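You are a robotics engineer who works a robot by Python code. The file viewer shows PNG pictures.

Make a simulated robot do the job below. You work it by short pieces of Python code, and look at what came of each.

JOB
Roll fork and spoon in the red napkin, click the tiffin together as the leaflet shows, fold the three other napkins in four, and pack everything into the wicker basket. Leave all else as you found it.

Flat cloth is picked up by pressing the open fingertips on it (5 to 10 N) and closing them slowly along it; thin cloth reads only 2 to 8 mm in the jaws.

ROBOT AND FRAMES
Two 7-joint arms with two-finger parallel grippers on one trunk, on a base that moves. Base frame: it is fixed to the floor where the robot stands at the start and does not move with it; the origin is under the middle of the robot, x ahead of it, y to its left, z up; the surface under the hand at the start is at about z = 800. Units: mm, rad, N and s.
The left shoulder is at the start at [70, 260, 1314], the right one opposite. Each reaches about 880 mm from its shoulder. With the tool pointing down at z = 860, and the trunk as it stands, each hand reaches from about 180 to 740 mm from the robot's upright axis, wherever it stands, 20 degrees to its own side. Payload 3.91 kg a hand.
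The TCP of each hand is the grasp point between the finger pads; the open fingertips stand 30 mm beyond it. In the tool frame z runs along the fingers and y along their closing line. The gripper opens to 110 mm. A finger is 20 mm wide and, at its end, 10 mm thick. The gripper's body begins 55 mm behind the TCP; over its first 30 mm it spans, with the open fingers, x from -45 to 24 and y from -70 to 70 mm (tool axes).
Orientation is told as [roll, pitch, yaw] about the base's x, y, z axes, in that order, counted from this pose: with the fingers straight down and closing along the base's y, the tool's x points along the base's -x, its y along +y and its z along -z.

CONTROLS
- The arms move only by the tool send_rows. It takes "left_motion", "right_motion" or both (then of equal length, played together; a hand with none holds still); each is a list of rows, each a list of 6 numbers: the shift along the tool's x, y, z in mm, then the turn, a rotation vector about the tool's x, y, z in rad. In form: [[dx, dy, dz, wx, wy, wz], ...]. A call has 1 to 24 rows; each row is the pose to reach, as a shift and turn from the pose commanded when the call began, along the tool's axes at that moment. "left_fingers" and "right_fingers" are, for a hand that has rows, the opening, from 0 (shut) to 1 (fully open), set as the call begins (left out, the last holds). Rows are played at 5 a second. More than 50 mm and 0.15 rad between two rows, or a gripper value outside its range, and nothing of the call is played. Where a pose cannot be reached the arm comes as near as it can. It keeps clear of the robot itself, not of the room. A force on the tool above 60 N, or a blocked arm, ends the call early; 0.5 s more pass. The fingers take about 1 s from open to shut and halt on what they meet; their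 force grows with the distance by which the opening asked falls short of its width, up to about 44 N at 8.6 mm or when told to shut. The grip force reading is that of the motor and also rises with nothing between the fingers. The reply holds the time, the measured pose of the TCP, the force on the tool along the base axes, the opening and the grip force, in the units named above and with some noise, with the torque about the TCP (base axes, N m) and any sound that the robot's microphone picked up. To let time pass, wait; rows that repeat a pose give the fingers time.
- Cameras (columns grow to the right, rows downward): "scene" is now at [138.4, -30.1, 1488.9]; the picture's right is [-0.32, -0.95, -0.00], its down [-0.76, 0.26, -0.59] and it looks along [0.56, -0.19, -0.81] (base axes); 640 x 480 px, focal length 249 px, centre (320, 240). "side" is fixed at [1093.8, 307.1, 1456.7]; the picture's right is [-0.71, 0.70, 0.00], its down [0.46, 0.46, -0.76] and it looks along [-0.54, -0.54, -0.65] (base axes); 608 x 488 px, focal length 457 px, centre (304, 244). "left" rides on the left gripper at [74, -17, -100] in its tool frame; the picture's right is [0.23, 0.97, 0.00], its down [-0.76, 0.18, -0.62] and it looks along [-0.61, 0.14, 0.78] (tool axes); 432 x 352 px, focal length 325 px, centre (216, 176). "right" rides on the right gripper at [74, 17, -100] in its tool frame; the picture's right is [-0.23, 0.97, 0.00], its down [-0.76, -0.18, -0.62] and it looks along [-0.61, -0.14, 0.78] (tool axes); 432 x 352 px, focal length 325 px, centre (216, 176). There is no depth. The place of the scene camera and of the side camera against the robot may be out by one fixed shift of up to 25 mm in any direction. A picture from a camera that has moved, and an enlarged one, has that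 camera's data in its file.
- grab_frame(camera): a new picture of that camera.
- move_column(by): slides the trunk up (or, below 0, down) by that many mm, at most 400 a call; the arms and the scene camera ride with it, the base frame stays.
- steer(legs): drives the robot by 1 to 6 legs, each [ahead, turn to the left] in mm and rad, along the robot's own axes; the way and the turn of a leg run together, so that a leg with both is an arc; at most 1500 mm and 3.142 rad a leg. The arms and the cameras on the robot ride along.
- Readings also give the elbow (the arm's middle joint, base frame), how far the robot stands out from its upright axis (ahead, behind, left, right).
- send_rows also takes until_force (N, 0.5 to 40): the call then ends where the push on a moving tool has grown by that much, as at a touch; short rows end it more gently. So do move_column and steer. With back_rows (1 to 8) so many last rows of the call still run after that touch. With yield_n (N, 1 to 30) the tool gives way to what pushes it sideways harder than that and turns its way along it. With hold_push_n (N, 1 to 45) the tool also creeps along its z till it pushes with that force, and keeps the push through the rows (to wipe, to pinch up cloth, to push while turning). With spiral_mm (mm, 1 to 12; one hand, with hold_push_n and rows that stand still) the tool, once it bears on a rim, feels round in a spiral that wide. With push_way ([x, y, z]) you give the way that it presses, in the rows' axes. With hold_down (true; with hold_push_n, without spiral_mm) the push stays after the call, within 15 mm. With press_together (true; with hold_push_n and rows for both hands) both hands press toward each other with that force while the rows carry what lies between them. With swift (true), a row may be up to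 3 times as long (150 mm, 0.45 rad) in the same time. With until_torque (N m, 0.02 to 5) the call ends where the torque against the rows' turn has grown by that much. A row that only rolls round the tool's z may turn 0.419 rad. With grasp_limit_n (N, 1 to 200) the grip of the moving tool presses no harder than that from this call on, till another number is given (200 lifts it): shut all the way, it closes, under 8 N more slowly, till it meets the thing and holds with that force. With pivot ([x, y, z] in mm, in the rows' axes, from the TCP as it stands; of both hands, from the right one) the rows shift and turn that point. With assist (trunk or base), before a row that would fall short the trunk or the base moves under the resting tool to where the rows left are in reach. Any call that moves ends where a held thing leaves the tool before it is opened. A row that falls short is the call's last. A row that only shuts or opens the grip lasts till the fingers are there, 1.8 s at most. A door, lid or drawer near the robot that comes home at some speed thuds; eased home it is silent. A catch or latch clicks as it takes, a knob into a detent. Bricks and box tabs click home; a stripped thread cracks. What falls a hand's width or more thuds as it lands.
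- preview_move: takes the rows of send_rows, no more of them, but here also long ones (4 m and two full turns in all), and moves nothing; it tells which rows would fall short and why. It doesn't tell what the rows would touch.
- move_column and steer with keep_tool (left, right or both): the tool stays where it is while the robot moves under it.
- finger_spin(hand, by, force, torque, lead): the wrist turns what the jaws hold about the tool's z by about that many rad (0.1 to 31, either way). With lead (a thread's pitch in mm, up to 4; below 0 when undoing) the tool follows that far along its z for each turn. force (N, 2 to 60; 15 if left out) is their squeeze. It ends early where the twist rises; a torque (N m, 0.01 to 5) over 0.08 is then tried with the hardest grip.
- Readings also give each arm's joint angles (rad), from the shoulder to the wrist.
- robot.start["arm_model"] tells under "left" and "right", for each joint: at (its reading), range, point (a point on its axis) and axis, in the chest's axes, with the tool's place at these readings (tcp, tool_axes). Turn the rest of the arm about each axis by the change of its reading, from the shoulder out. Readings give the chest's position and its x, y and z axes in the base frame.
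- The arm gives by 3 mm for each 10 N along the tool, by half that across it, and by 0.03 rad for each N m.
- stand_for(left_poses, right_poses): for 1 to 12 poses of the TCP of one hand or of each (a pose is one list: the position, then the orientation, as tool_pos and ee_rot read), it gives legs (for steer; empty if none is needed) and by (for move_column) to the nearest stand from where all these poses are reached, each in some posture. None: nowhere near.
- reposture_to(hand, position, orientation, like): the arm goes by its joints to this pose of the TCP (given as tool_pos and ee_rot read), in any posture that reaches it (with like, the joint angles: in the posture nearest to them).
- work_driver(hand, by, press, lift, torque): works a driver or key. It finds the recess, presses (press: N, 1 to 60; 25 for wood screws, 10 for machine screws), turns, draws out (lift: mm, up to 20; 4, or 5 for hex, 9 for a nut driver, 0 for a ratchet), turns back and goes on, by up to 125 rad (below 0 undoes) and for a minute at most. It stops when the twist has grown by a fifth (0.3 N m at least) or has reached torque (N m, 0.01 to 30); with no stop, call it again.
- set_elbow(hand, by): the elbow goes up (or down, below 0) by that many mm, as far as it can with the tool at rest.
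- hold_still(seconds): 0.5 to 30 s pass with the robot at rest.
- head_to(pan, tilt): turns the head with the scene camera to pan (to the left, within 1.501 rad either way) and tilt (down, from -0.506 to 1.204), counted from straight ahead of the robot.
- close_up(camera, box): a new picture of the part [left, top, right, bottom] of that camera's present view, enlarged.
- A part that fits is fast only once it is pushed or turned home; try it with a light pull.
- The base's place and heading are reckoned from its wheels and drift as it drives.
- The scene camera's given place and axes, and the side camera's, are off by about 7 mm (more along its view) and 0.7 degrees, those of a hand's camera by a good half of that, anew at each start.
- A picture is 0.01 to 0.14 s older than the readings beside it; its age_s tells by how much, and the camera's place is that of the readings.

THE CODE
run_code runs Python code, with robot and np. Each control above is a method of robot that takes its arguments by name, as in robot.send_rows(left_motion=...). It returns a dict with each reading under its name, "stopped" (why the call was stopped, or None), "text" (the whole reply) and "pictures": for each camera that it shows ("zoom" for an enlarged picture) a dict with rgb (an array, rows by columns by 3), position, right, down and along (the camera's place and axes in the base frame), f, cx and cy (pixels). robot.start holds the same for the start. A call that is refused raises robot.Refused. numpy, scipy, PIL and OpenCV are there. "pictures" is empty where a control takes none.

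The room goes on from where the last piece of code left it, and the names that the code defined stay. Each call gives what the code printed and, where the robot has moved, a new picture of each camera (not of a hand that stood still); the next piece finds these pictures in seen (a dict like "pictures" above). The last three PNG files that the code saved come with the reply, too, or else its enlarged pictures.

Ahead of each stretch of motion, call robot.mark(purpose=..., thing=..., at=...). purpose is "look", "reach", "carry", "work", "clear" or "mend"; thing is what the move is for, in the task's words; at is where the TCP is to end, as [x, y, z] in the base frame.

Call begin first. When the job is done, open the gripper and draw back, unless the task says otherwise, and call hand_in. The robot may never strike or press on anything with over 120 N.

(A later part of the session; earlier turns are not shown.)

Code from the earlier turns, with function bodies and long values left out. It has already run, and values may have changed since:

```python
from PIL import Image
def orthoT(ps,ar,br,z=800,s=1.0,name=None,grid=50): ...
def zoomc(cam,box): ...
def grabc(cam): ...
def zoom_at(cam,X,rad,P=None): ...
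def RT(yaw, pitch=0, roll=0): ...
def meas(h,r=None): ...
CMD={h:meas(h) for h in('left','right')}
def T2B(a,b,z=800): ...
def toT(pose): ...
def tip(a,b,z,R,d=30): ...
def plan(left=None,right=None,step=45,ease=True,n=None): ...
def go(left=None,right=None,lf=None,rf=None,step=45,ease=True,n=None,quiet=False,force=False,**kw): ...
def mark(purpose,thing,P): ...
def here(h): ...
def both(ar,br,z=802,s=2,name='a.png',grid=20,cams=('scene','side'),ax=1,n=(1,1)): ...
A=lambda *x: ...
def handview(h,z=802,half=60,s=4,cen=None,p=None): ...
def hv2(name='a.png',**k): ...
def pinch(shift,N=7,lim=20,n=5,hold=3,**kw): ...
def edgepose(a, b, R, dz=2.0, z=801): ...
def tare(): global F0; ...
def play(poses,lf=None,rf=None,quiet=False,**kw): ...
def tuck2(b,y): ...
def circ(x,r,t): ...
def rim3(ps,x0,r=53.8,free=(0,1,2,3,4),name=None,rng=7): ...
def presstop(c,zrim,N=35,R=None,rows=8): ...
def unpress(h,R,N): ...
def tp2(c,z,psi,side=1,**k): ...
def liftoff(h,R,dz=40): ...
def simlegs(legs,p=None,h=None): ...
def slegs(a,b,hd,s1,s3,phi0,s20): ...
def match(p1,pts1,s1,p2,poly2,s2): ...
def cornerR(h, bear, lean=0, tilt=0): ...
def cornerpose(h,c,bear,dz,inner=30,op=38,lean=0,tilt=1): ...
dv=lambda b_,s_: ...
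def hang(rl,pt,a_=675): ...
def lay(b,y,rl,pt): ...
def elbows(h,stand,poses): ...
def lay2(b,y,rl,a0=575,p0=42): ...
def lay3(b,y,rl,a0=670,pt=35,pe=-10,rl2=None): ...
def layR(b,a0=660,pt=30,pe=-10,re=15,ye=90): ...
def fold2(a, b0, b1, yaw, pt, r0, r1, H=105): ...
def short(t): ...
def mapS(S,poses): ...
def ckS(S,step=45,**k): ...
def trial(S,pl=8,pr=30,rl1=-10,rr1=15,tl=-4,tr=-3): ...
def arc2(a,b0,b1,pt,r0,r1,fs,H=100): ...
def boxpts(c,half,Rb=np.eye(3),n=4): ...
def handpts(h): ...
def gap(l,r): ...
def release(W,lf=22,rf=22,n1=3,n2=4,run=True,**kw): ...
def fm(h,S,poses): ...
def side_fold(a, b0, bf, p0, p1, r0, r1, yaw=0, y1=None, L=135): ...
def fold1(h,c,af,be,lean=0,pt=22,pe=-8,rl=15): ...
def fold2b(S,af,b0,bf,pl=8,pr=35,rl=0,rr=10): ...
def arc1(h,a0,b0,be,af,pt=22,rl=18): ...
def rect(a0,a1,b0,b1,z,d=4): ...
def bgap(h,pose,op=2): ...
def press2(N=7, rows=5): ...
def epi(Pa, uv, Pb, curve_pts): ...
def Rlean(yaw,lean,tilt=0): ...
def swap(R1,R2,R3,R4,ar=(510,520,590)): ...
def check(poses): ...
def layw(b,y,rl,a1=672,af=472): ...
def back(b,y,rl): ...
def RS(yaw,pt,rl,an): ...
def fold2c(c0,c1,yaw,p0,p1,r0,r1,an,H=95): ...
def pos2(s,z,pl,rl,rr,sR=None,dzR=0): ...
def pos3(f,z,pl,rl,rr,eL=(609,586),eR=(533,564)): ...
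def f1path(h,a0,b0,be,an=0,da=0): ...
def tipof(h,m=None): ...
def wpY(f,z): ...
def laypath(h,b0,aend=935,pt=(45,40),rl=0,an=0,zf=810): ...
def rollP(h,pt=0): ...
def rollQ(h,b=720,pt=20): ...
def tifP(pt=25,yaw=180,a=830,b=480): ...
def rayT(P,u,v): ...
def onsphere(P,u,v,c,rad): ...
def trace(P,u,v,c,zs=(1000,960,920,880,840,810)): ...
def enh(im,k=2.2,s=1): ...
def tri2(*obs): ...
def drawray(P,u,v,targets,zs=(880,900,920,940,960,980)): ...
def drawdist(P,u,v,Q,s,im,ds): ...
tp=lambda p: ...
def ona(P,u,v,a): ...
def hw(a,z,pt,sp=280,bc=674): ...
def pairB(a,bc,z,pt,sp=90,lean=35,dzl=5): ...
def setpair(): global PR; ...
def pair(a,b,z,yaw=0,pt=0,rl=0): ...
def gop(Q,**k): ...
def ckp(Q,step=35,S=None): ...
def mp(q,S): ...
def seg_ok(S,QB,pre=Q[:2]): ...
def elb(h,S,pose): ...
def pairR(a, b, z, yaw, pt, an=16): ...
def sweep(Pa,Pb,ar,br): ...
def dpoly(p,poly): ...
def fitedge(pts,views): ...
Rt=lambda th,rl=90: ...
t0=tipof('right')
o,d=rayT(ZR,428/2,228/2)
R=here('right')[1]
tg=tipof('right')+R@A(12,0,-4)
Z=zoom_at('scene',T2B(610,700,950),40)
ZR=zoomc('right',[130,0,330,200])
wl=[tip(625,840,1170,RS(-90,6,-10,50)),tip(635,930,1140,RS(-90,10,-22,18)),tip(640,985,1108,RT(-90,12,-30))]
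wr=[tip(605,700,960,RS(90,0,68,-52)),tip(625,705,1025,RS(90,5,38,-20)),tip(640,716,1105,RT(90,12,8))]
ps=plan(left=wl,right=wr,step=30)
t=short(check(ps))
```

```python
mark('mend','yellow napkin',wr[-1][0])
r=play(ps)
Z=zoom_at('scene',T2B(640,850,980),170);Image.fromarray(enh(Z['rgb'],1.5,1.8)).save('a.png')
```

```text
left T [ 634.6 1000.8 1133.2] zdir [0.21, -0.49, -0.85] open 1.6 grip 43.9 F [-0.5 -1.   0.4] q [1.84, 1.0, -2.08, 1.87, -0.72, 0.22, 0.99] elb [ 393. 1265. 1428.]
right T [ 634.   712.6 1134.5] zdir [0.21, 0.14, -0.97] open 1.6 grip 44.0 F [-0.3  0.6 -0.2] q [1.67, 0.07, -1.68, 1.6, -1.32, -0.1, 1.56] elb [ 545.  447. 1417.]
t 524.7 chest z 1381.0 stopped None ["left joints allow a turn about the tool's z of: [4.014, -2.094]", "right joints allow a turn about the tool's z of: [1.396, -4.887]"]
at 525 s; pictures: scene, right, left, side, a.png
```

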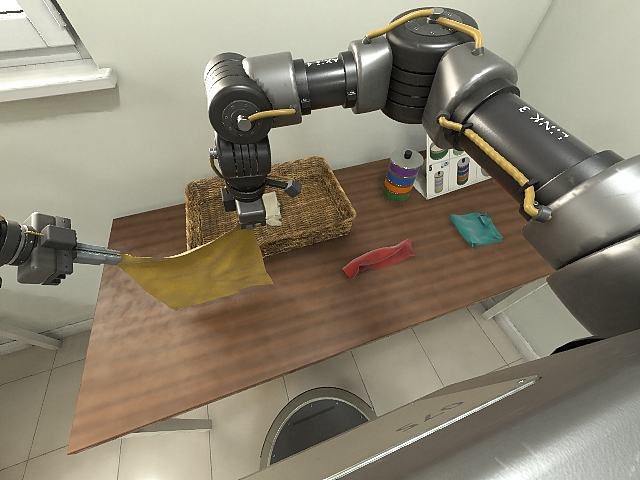

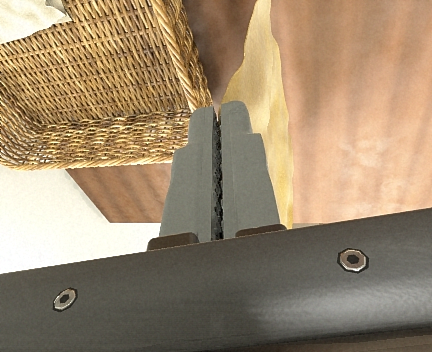

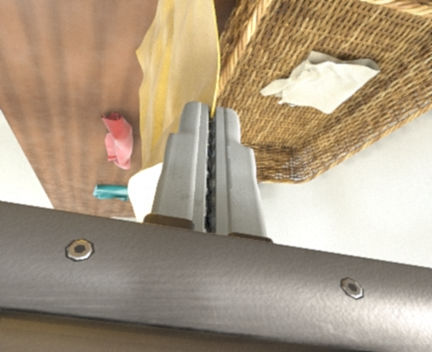

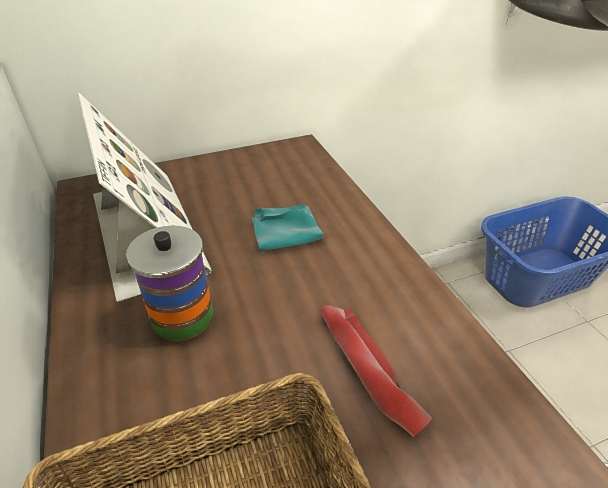

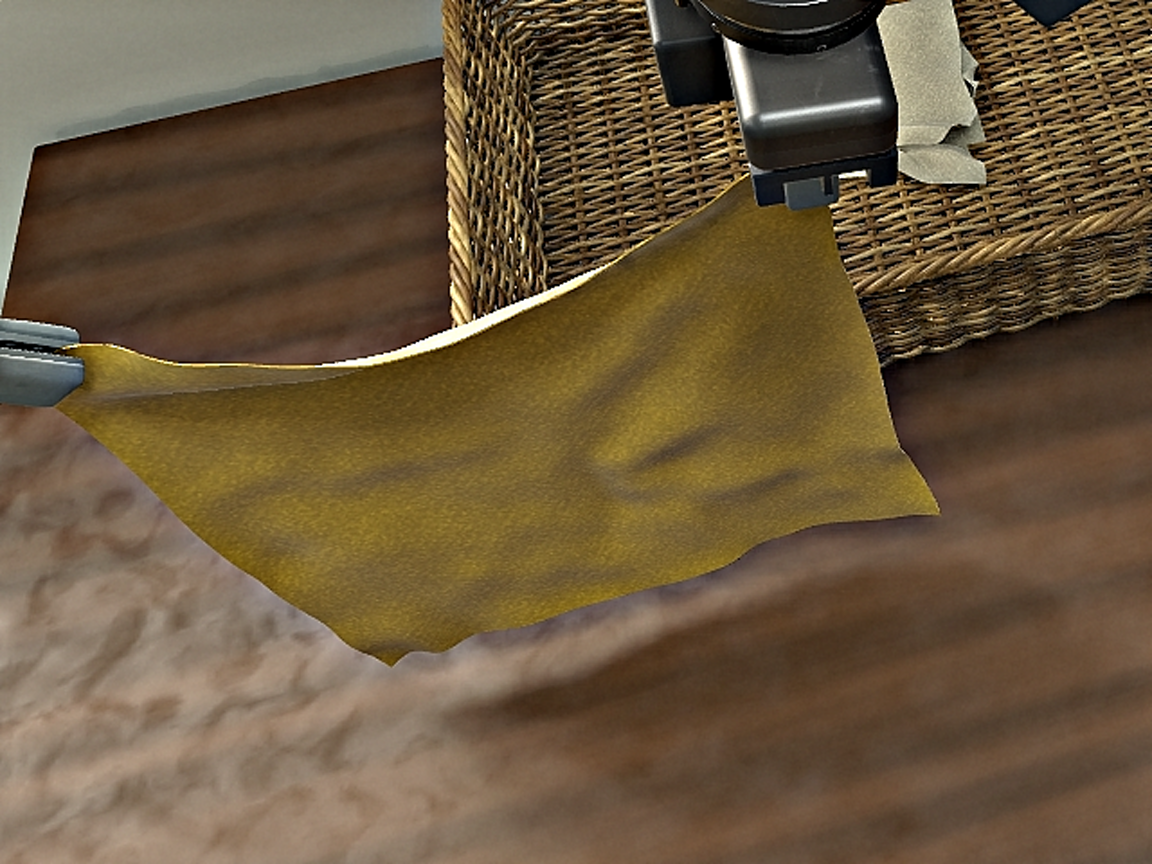

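```python
for uv in[(393,665),(560,615),(740,555),(940,513)]: print([ona(Z,uv[0]/1.8,uv[1]/1.8,a) for a in(620,640)])
def hy(a,z,pt,sp=276,bc=851,ll=-30): return tip(a,bc+sp/2,z+3,RT(-90,pt,ll)),tip(a,bc-sp/2,z,RT(90,pt,8))
H=[hy(660,1092,12),hy(640,1072,12),hy(612,1052,12),hy(560,1000,10),hy(492,940,8)]
t=short(check(plan(left=[x[0] for x in H],right=[x[1] for x in H],step=25)));print(t)
if t=='OK':
    mark('mend','yellow napkin',H[-1][0][0])
    r=go(left=[x[0] for x in H],right=[x[1] for x in H],step=25)
    both((420,720),(660,1060),802,2.2,'a.png',cams=('scene',))
    Image.fromarray(np.hstack([enh(grabc(h)['rgb'],1.5,1.5) for h in CMD])).save('b.png')
```

```text
[array([620., 982., 859.]), array([640., 998., 822.])]
[array([620., 902., 858.]), array([640., 913., 821.])]
[array([620., 810., 863.]), array([640., 816., 827.])]
[array([620., 707., 843.]), array([640., 708., 805.])]
OK
left T [ 487.6 1003.6  968.9] zdir [0.14, -0.49, -0.86] open 1.6 grip 44.0 F [-0.4 -0.6  0.2] q [1.4, 1.14, -2.14, 2.07, -0.46, -0.11, 0.74] elb [ 347. 1295. 1334.]
right T [487.9 708.1 968.6] zdir [0.14, 0.14, -0.98] open 1.6 grip 44.3 F [-0.3  0.8 -0.1] q [1.38, 0.02, -1.92, 1.89, -1.19, -0.47, 1.83] elb [ 537.  463. 1299.]
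t 528.4 chest z 1381.6 stopped None ["left joints allow a turn about the tool's z of: [3.665, -2.269]", "right joints allow a turn about the tool's z of: [1.222, -5.061]"]
at 529 s; pictures: scene, right, left, side, a.png, b.png
```

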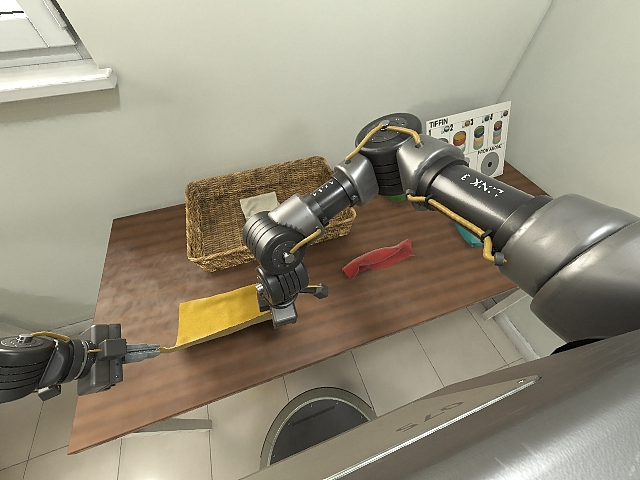

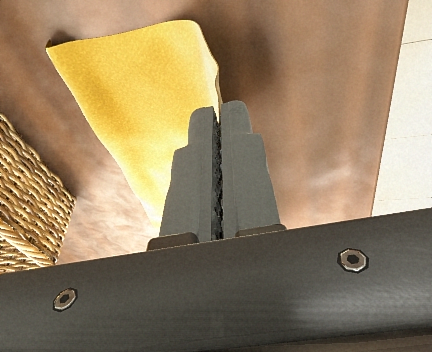

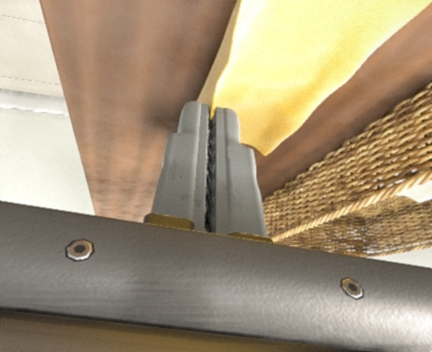

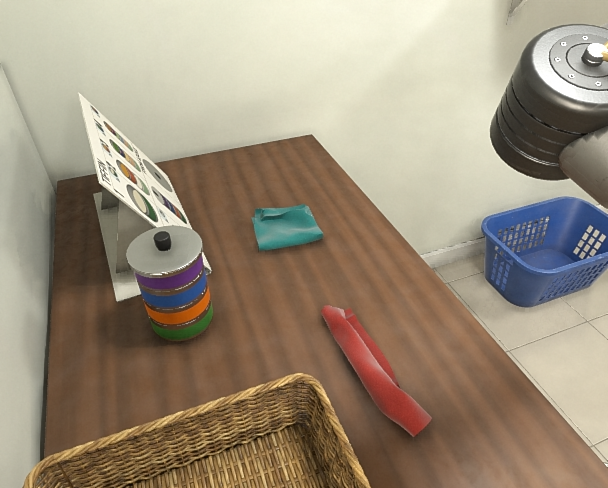

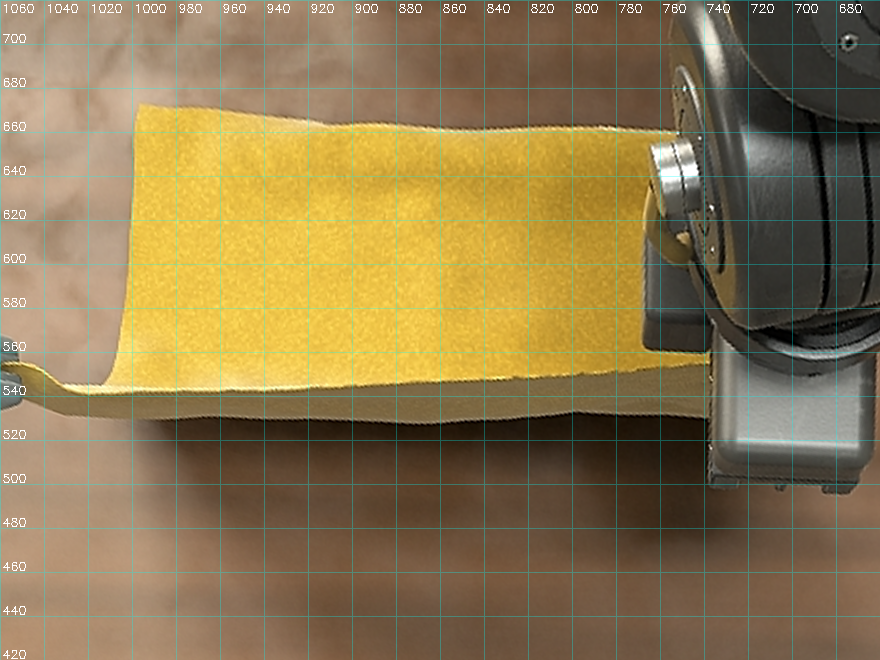

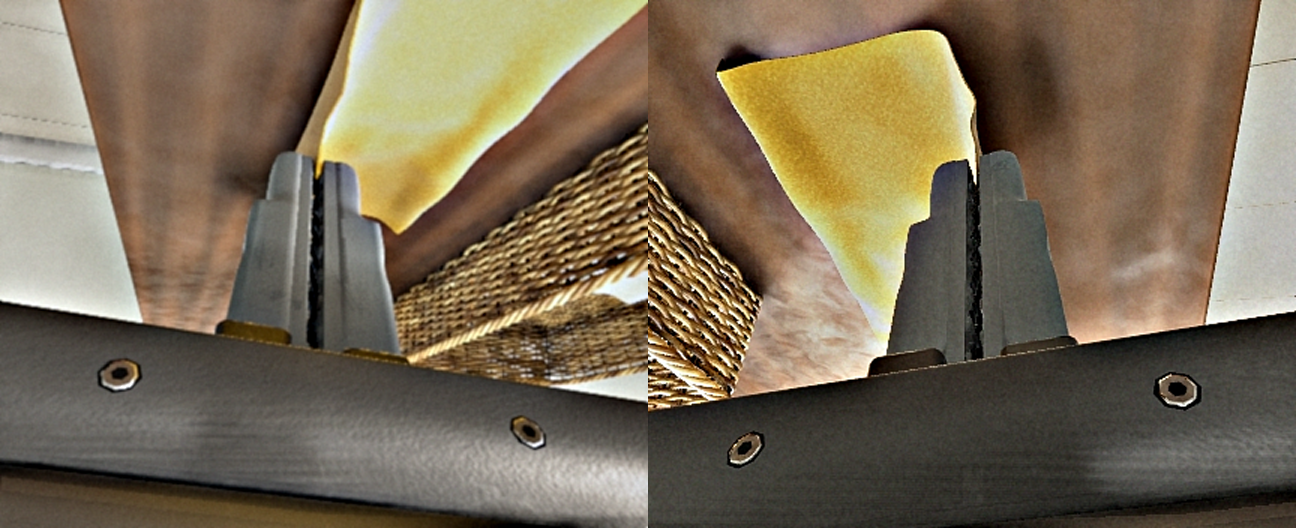

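```python
H=[hy(470,940,8),hy(482,920,6),hy(522,892,4),hy(570,856,2)]
t=short(check(plan(left=[x[0] for x in H],right=[x[1] for x in H],step=22)));print(t)
if t=='OK':
    mark('mend','yellow napkin',H[-1][0][0])
    r=go(left=[x[0] for x in H],right=[x[1] for x in H],step=22)
    both((420,720),(660,1060),802,2.2,'a.png',cams=('scene',))
    Image.fromarray(orthoT(grabc('right'),(540,680),(660,800),802,3,'b.png',20));
```

```text
OK
left T [ 568.4 1003.5  885.1] zdir [0.04, -0.49, -0.87] open 1.6 grip 44.1 F [-0.7 -0.7  0.2] q [1.27, 0.85, -2.13, 1.56, -0.43, 0.19, 0.7] elb [ 422. 1230. 1288.]
right T [568.8 708.1 886. ] zdir [0.03, 0.14, -0.99] open 1.6 grip 43.9 F [-0.4  0.7  0.1] q [1.26, 0.01, -1.97, 1.36, -0.96, -0.22, 1.33] elb [ 524.  464. 1256.]
t 531.2 chest z 1382.2 stopped None ["left joints allow a turn about the tool's z of: [3.84, -2.443]", "right joints allow a turn about the tool's z of: [2.094, -4.712]"]
at 531 s; pictures: scene, right, left, side, a.png, b.png
```

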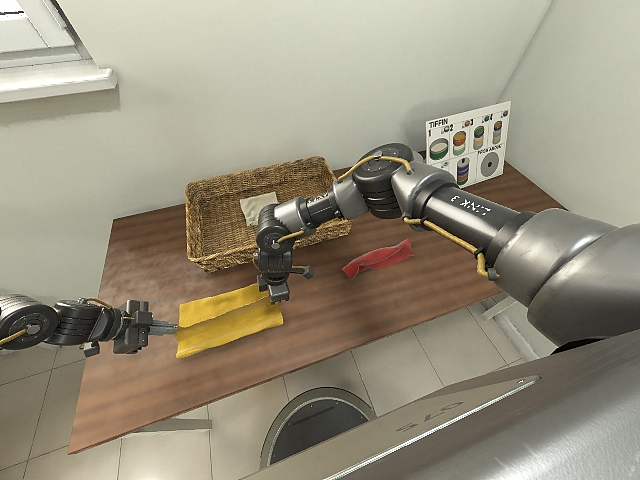

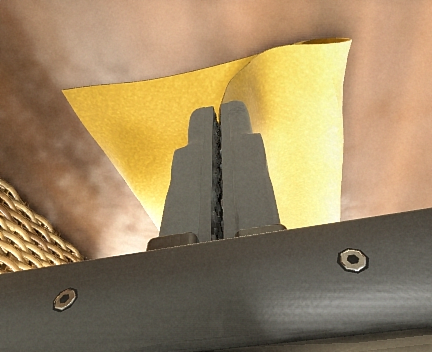

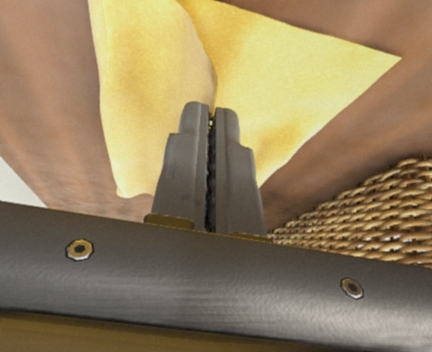

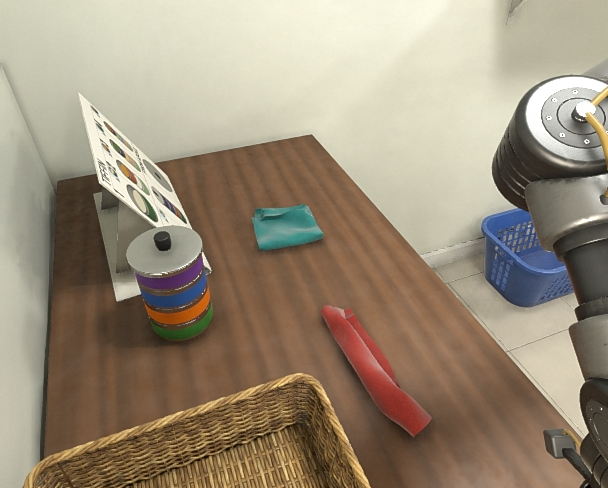

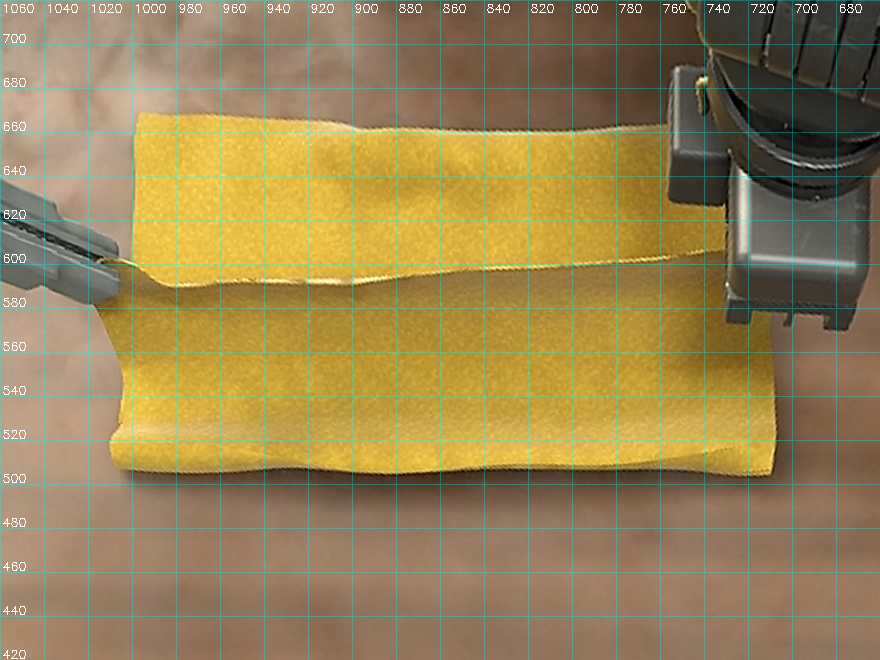

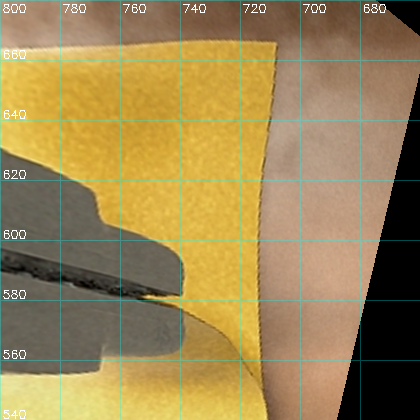

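```python
def hy2(a,z,pt,sp=276): return hy(a+3,z,pt,sp,852)[0],hy(a,z,pt,sp,852)[1]
H=[hy2(615,835,10),hy2(644,818,17)]
H2=[hy2(653,819,19),hy2(676,821,24),hy2(672,865,24)]
print([bgap('right',x[1],22) for x in H+H2],[bgap('left',x[0],22) for x in H+H2])
mark('mend','yellow napkin',H[-1][0][0])
r=go(left=[x[0] for x in H],right=[x[1] for x in H],step=22,quiet=True)
Image.fromarray(np.hstack([handview('left'),handview('right')])).save('b.png')
both((420,720),(660,1060),802,2.2,'a.png',cams=('scene',))
```

```text
[63, 43, 39, 28, 40] [108, 98, 92, 79, 69]
at 533 s; pictures: scene, right, left, side, b.png, a.png
```

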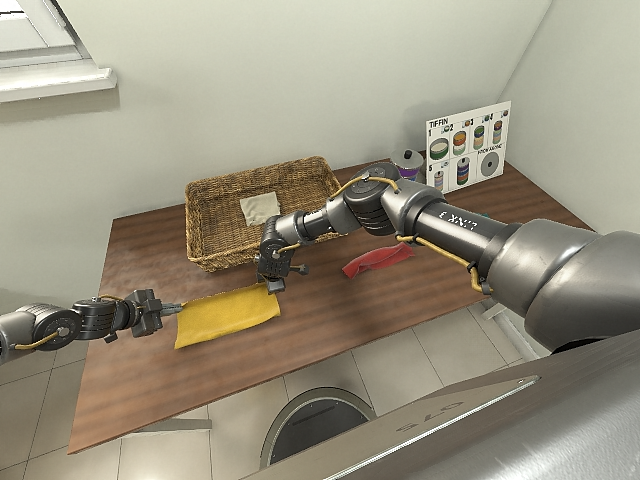

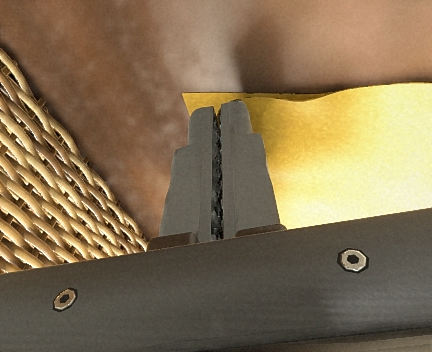

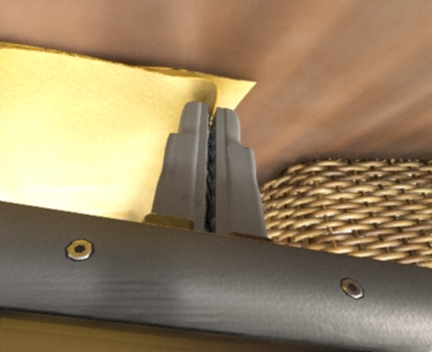

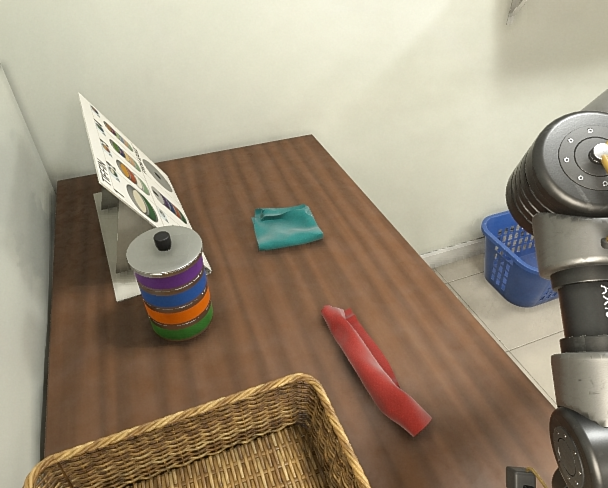

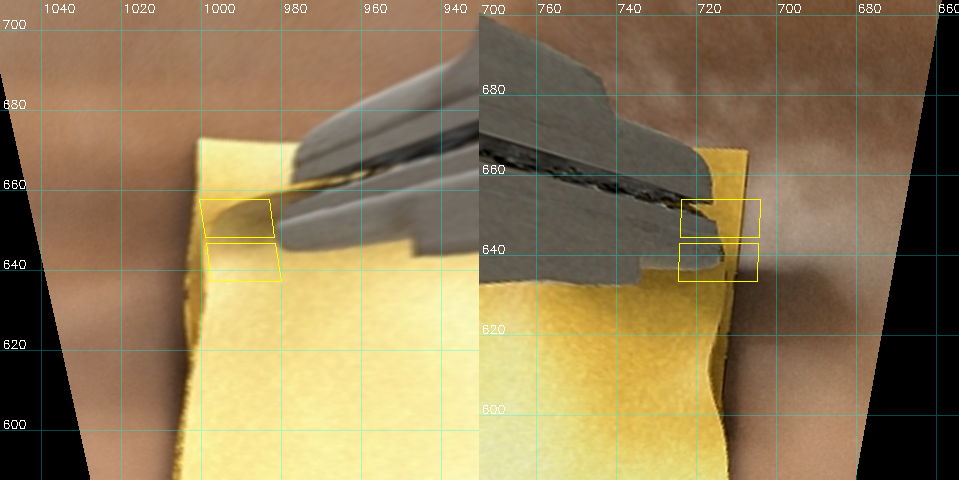

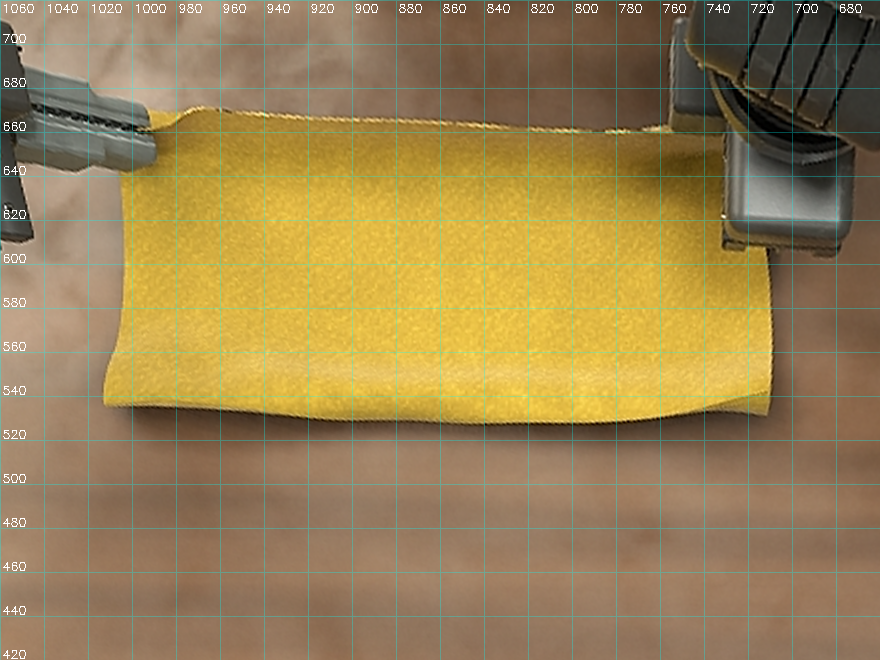

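```python
H2=[hy2(653,818,19),hy2(675,820,24),hy2(668,868,22,300)]
mark('clear','yellow napkin',H2[-1][0][0])
r=release({'left':[x[0] for x in H2],'right':[x[1] for x in H2]})
Image.fromarray(np.hstack([handview('left'),handview('right')])).save('b.png')
both((420,720),(660,1060),802,2.2,'a.png',cams=('scene',))
```

```text
OK [241.8, 241.4, 241.0, 237.7, 244.2, 253.1, 263.2]
left T [ 659.5 1016.6  894.7] zdir [0.38, -0.46, -0.8] open 21.6 grip 0.0 F [-0.2 -0.8  0.4] q [1.21, 0.86, -2.05, 1.46, -0.19, 0.04, 0.68] elb [ 417. 1229. 1274.]
right T [657.4 698.5 896.4] zdir [0.37, 0.13, -0.92] open 21.6 grip 0.1 F [-0.1  0.6 -0.4] q [1.3, 0.01, -2.05, 1.31, -0.8, -0.48, 1.27] elb [ 528.  463. 1266.]
t 534.8 chest z 1382.0 stopped None ["left joints allow a turn about the tool's z of: [3.84, -2.618]", "right joints allow a turn about the tool's z of: [4.014, -4.538]"]
at 535 s; pictures: scene, right, left, side, b.png, a.png
```

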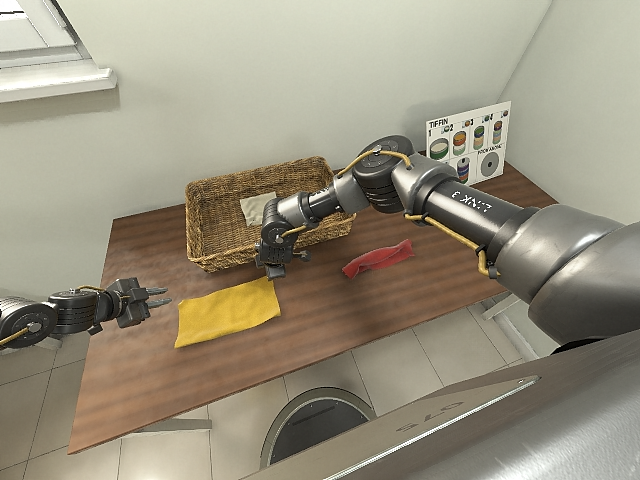

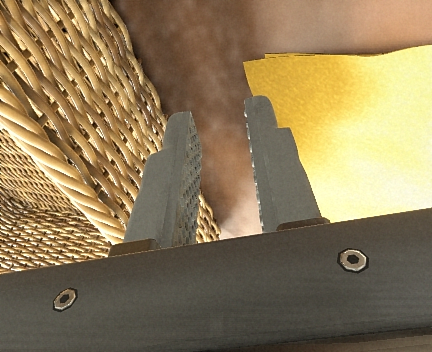

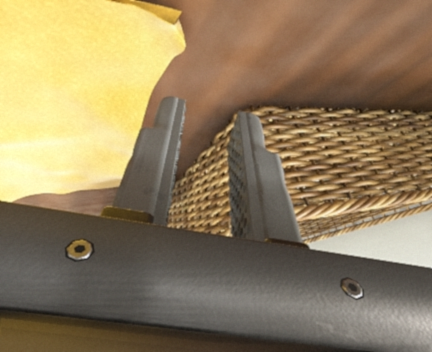

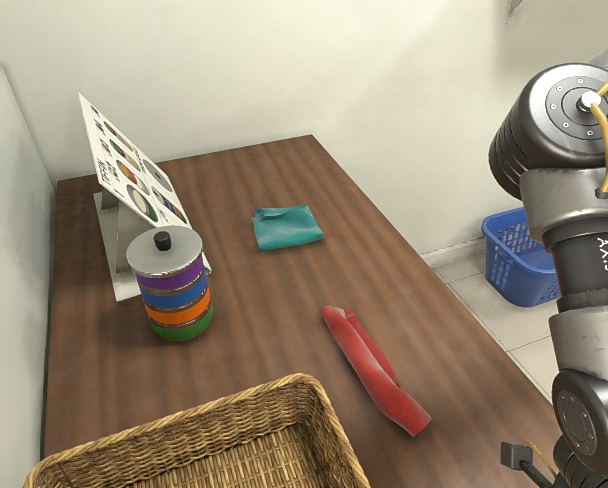

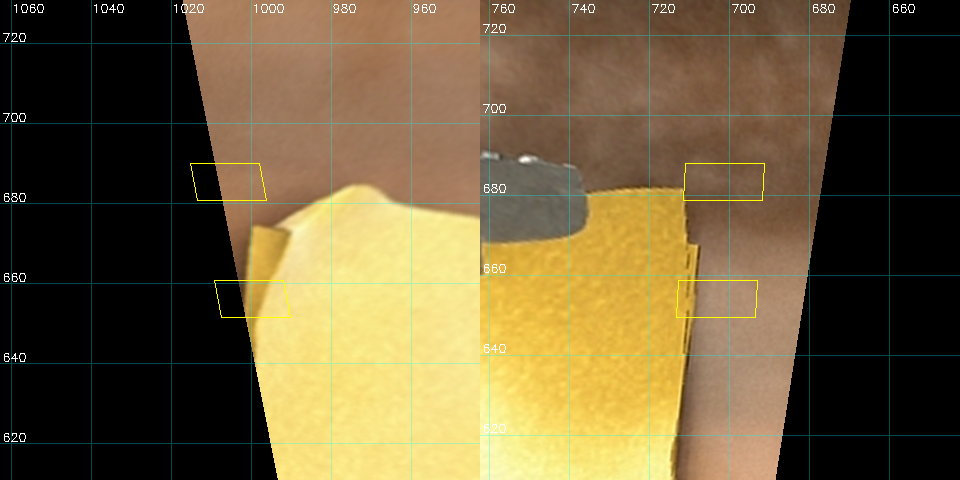

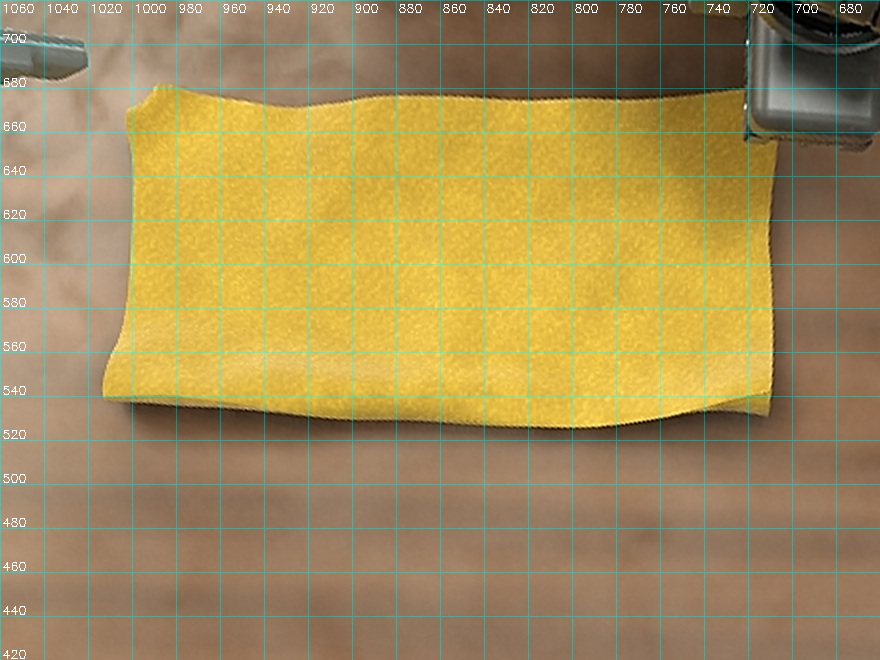

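```python
RLf=RS(180,0,3.5,0);RRn=RS(0,35,3.5,0)
for a in (636,640,644): print(a,bgap('left',tip(a,717,802,RLf),46),bgap('left',tip(a,739,802,RLf),2))
hovL=tip(640,717,834,RLf);hovR=edgepose(547,717,RRn,28)
wl=[tip(655,880,895,RT(-125,10,-12)),tip(642,745,865,RT(-172,1,1)),hovL];wr=[tip(585,655,880,RT(55,28,6)),hovR]
ps=plan(left=wl,right=wr,step=35);print(short(check(ps)),[gap(l,r) for l,r in zip(ps['left'],ps['right'])],[bgap('left',toT(p),46) for p in ps['left']])
dn={'left':[tip(640,717,802,RLf),tip(640,739,802,RLf)],'right':[edgepose(547,717,RRn,1),edgepose(547,739,RRn,1)]}
PR={'left':(A(40,0,-2),RS(180,0,0,0)),'right':(A(-40,0,2),RS(0,35,0,0))}
up=[pair(600,755,870,0),pair(600,765,940,10),pair(605,760,1010,35,5),pair(620,740,1090,75,15),pair(640,720,1190,88,22)]
t=short(check(plan(left=wl+dn['left']+[q['left'] for q in up],right=wr+dn['right']+[q['right'] for q in up],step=35)));print(t)
BP=[(840,1195,22),(850,1110,22),(890,1066,24),(960,1015,30),(1030,985,42),(1072,975,52),(1056,942,50),(1028,914,44),(995,890,37),(958,860,28),(930,826,18),(893,829,14)]
QB=[pair(a,826,z,90,p) for a,z,p in BP]
for S in [(262,717,10,1382),(262,725,14,1382),(264,790,0,1382),(264,820,0,1382)]: print(S,fm('left',S,[q['left'] for q in QB]),fm('right',S,[q['right'] for q in QB]))
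print([bgap('left',q['left']) for q in QB],[bgap('right',q['right']) for q in QB])
```

```text
636 15 15
640 14 14
644 13 13
OK [258.0, 249.3, 240.9, 232.1, 221.9, 208.5, 190.5, 170.1, 151.6, 133.3, 115.4, 97.9, 81.3, 66.7, 56.3, 51.6, 51.4, 53.4] [65, 49, 38, 35, 33, 35, 37, 40, 43, 46, 50, 55, 59, 63, 67, 69, 59, 45]
r:20, 22, 23,  the arm would meet the robot 26.0
(262, 717, 10, 1382) 227988888838 223789998998
(262, 725, 14, 1382) 228970002203 123789999999
(264, 790, 0, 1382) 115999999999 223789999968
(264, 820, 0, 1382) 125998888979 223689999989
[282, 199, 156, 108, 80, 65, 44, 34, 29, 26, 23, 24] [292, 217, 192, 165, 100, 63, 51, 59, 86, 101, 85, 58]
at 535 s; pictures: scene, side
```

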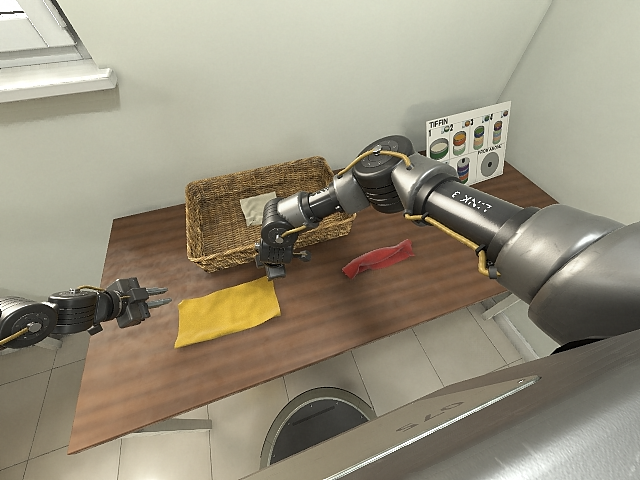

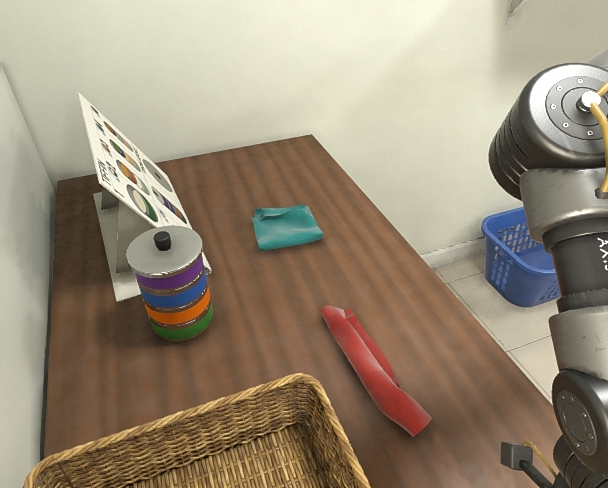

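```python
mark('mend','yellow napkin',hovL[0])
r=play(ps,lf=46,rf=46)
hv2('b.png')
```

```text
left T [640.3 714.8 863.3] zdir [-0.0, 0.06, -1.0] open 45.6 grip 0.0 F [-0.4  0.2  0.2] q [1.27, -0.24, -2.22, 0.78, -1.01, 0.15, -0.41] elb [ 508.  847. 1256.]
right T [537.2 715.2 858.3] zdir [0.58, 0.04, -0.82] open 45.6 grip 0.1 F [ 0.   0.4 -0.1] q [0.84, 0.09, -1.71, 1.55, -0.85, -1.3, 2.59] elb [ 447.  439. 1126.]
t 539.1 chest z 1381.8 stopped None ["left joints allow a turn about the tool's z of: [2.793, -5.236]", "right joints allow a turn about the tool's z of: [2.967, -6.283]"]
at 539 s; pictures: scene, right, left, side, b.png
```

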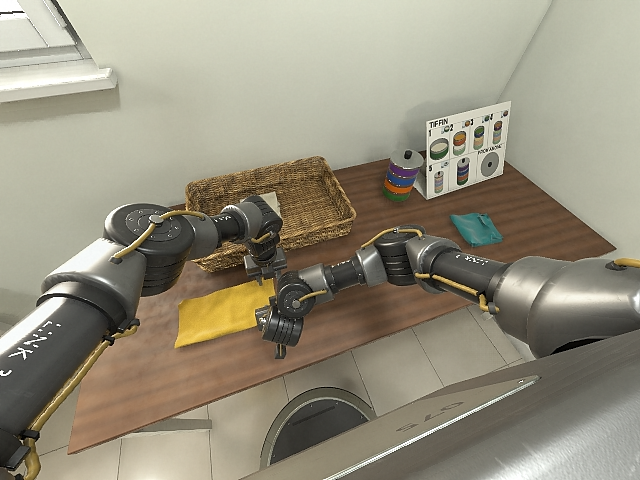

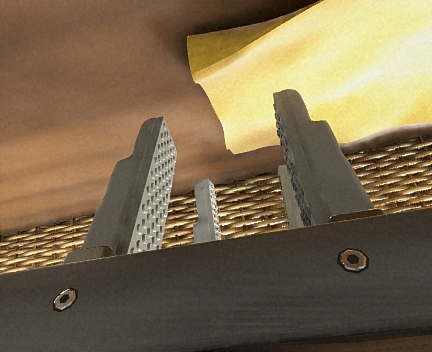

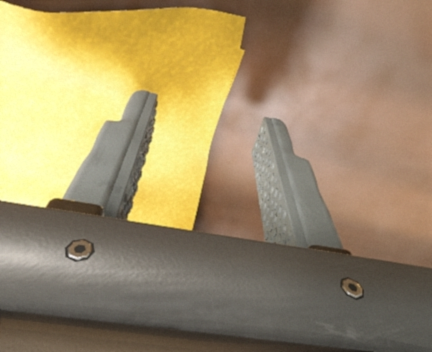

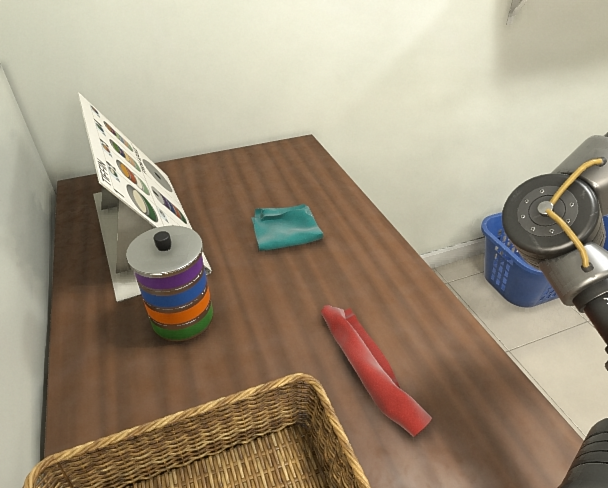

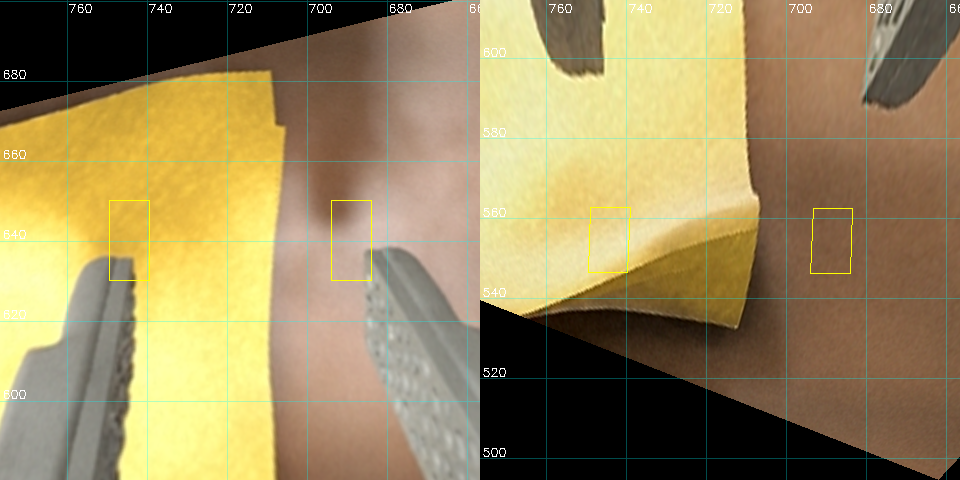

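```python
tare()
mark('mend','yellow napkin',(642,738,832))
go(left=[tip(642,717,806,RLf)],right=[edgepose(550,717.5,RRn,4)],step=20,quiet=True)
r=press2(7)
```

```text
left T [642.2 715.5 831.9] zdir [-0.0, 0.06, -1.0] open 45.4 grip 0.1 F [-0.3  1.3  7.1] q [1.16, -0.3, -2.25, 0.52, -1.0, 0.2, -0.53] elb [ 484.  824. 1222.]
right T [543.5 716.2 831.7] zdir [0.58, 0.04, -0.82] open 45.6 grip 0.0 F [-2.4  0.5  7.4] q [0.88, 0.05, -1.85, 1.45, -0.69, -1.2, 2.56] elb [ 455.  451. 1134.]
t 541.3 chest z 1381.9 stopped None ["left joints allow a turn about the tool's z of: [2.793, -5.236]", "right joints allow a turn about the tool's z of: [2.793, -6.283]"]
{'left': [-0.17, -0.04, 0.04], 'right': [-0.27, -0.04, -0.12]}
at 541 s; pictures: scene, right, left, side
```

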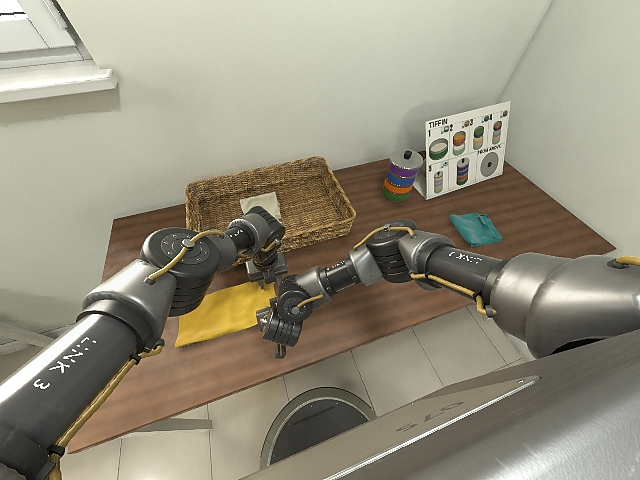

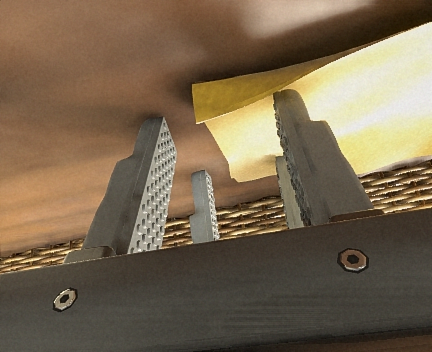

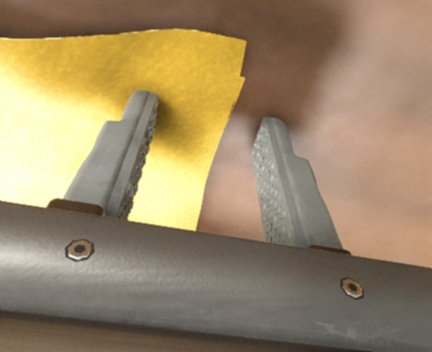

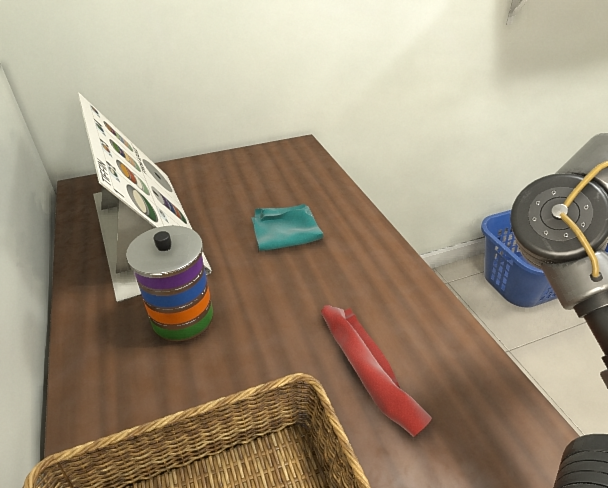

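```python
r=pinch({'left':(0,22),'right':(0,22)},N=7,lim=40,n=4)
z1=zoomc('left',[110,0,330,180]);z2=zoomc('right',[120,0,340,180])
Image.fromarray(np.hstack([enh(z['rgb'],1.6,1.5) for z in(z1,z2)])).save('a.png')
both((480,720),(700,1060),802,2.2,'b.png',cams=('scene',))
```

```text
left T [640.6 736.2 831.7] zdir [-0.0, 0.06, -1.0] open 1.6 grip 44.1 F [-2.3 -0.3  7.1] q [1.18, -0.22, -2.2, 0.67, -0.99, 0.12, -0.51] elb [ 499.  856. 1228.]
right T [545.9 737.4 831.9] zdir [0.58, 0.05, -0.81] open 1.8 grip 44.3 F [ 0.5 -1.3 10.1] q [0.88, 0.01, -1.84, 1.4, -0.67, -1.19, 2.54] elb [ 452.  469. 1133.]
t 542.9 chest z 1381.8 stopped None ["left joints allow a turn about the tool's z of: [2.793, -5.585]", "right joints allow a turn about the tool's z of: [2.618, -6.283]"]
at 543 s; pictures: scene, right, left, side, a.png, b.png
```

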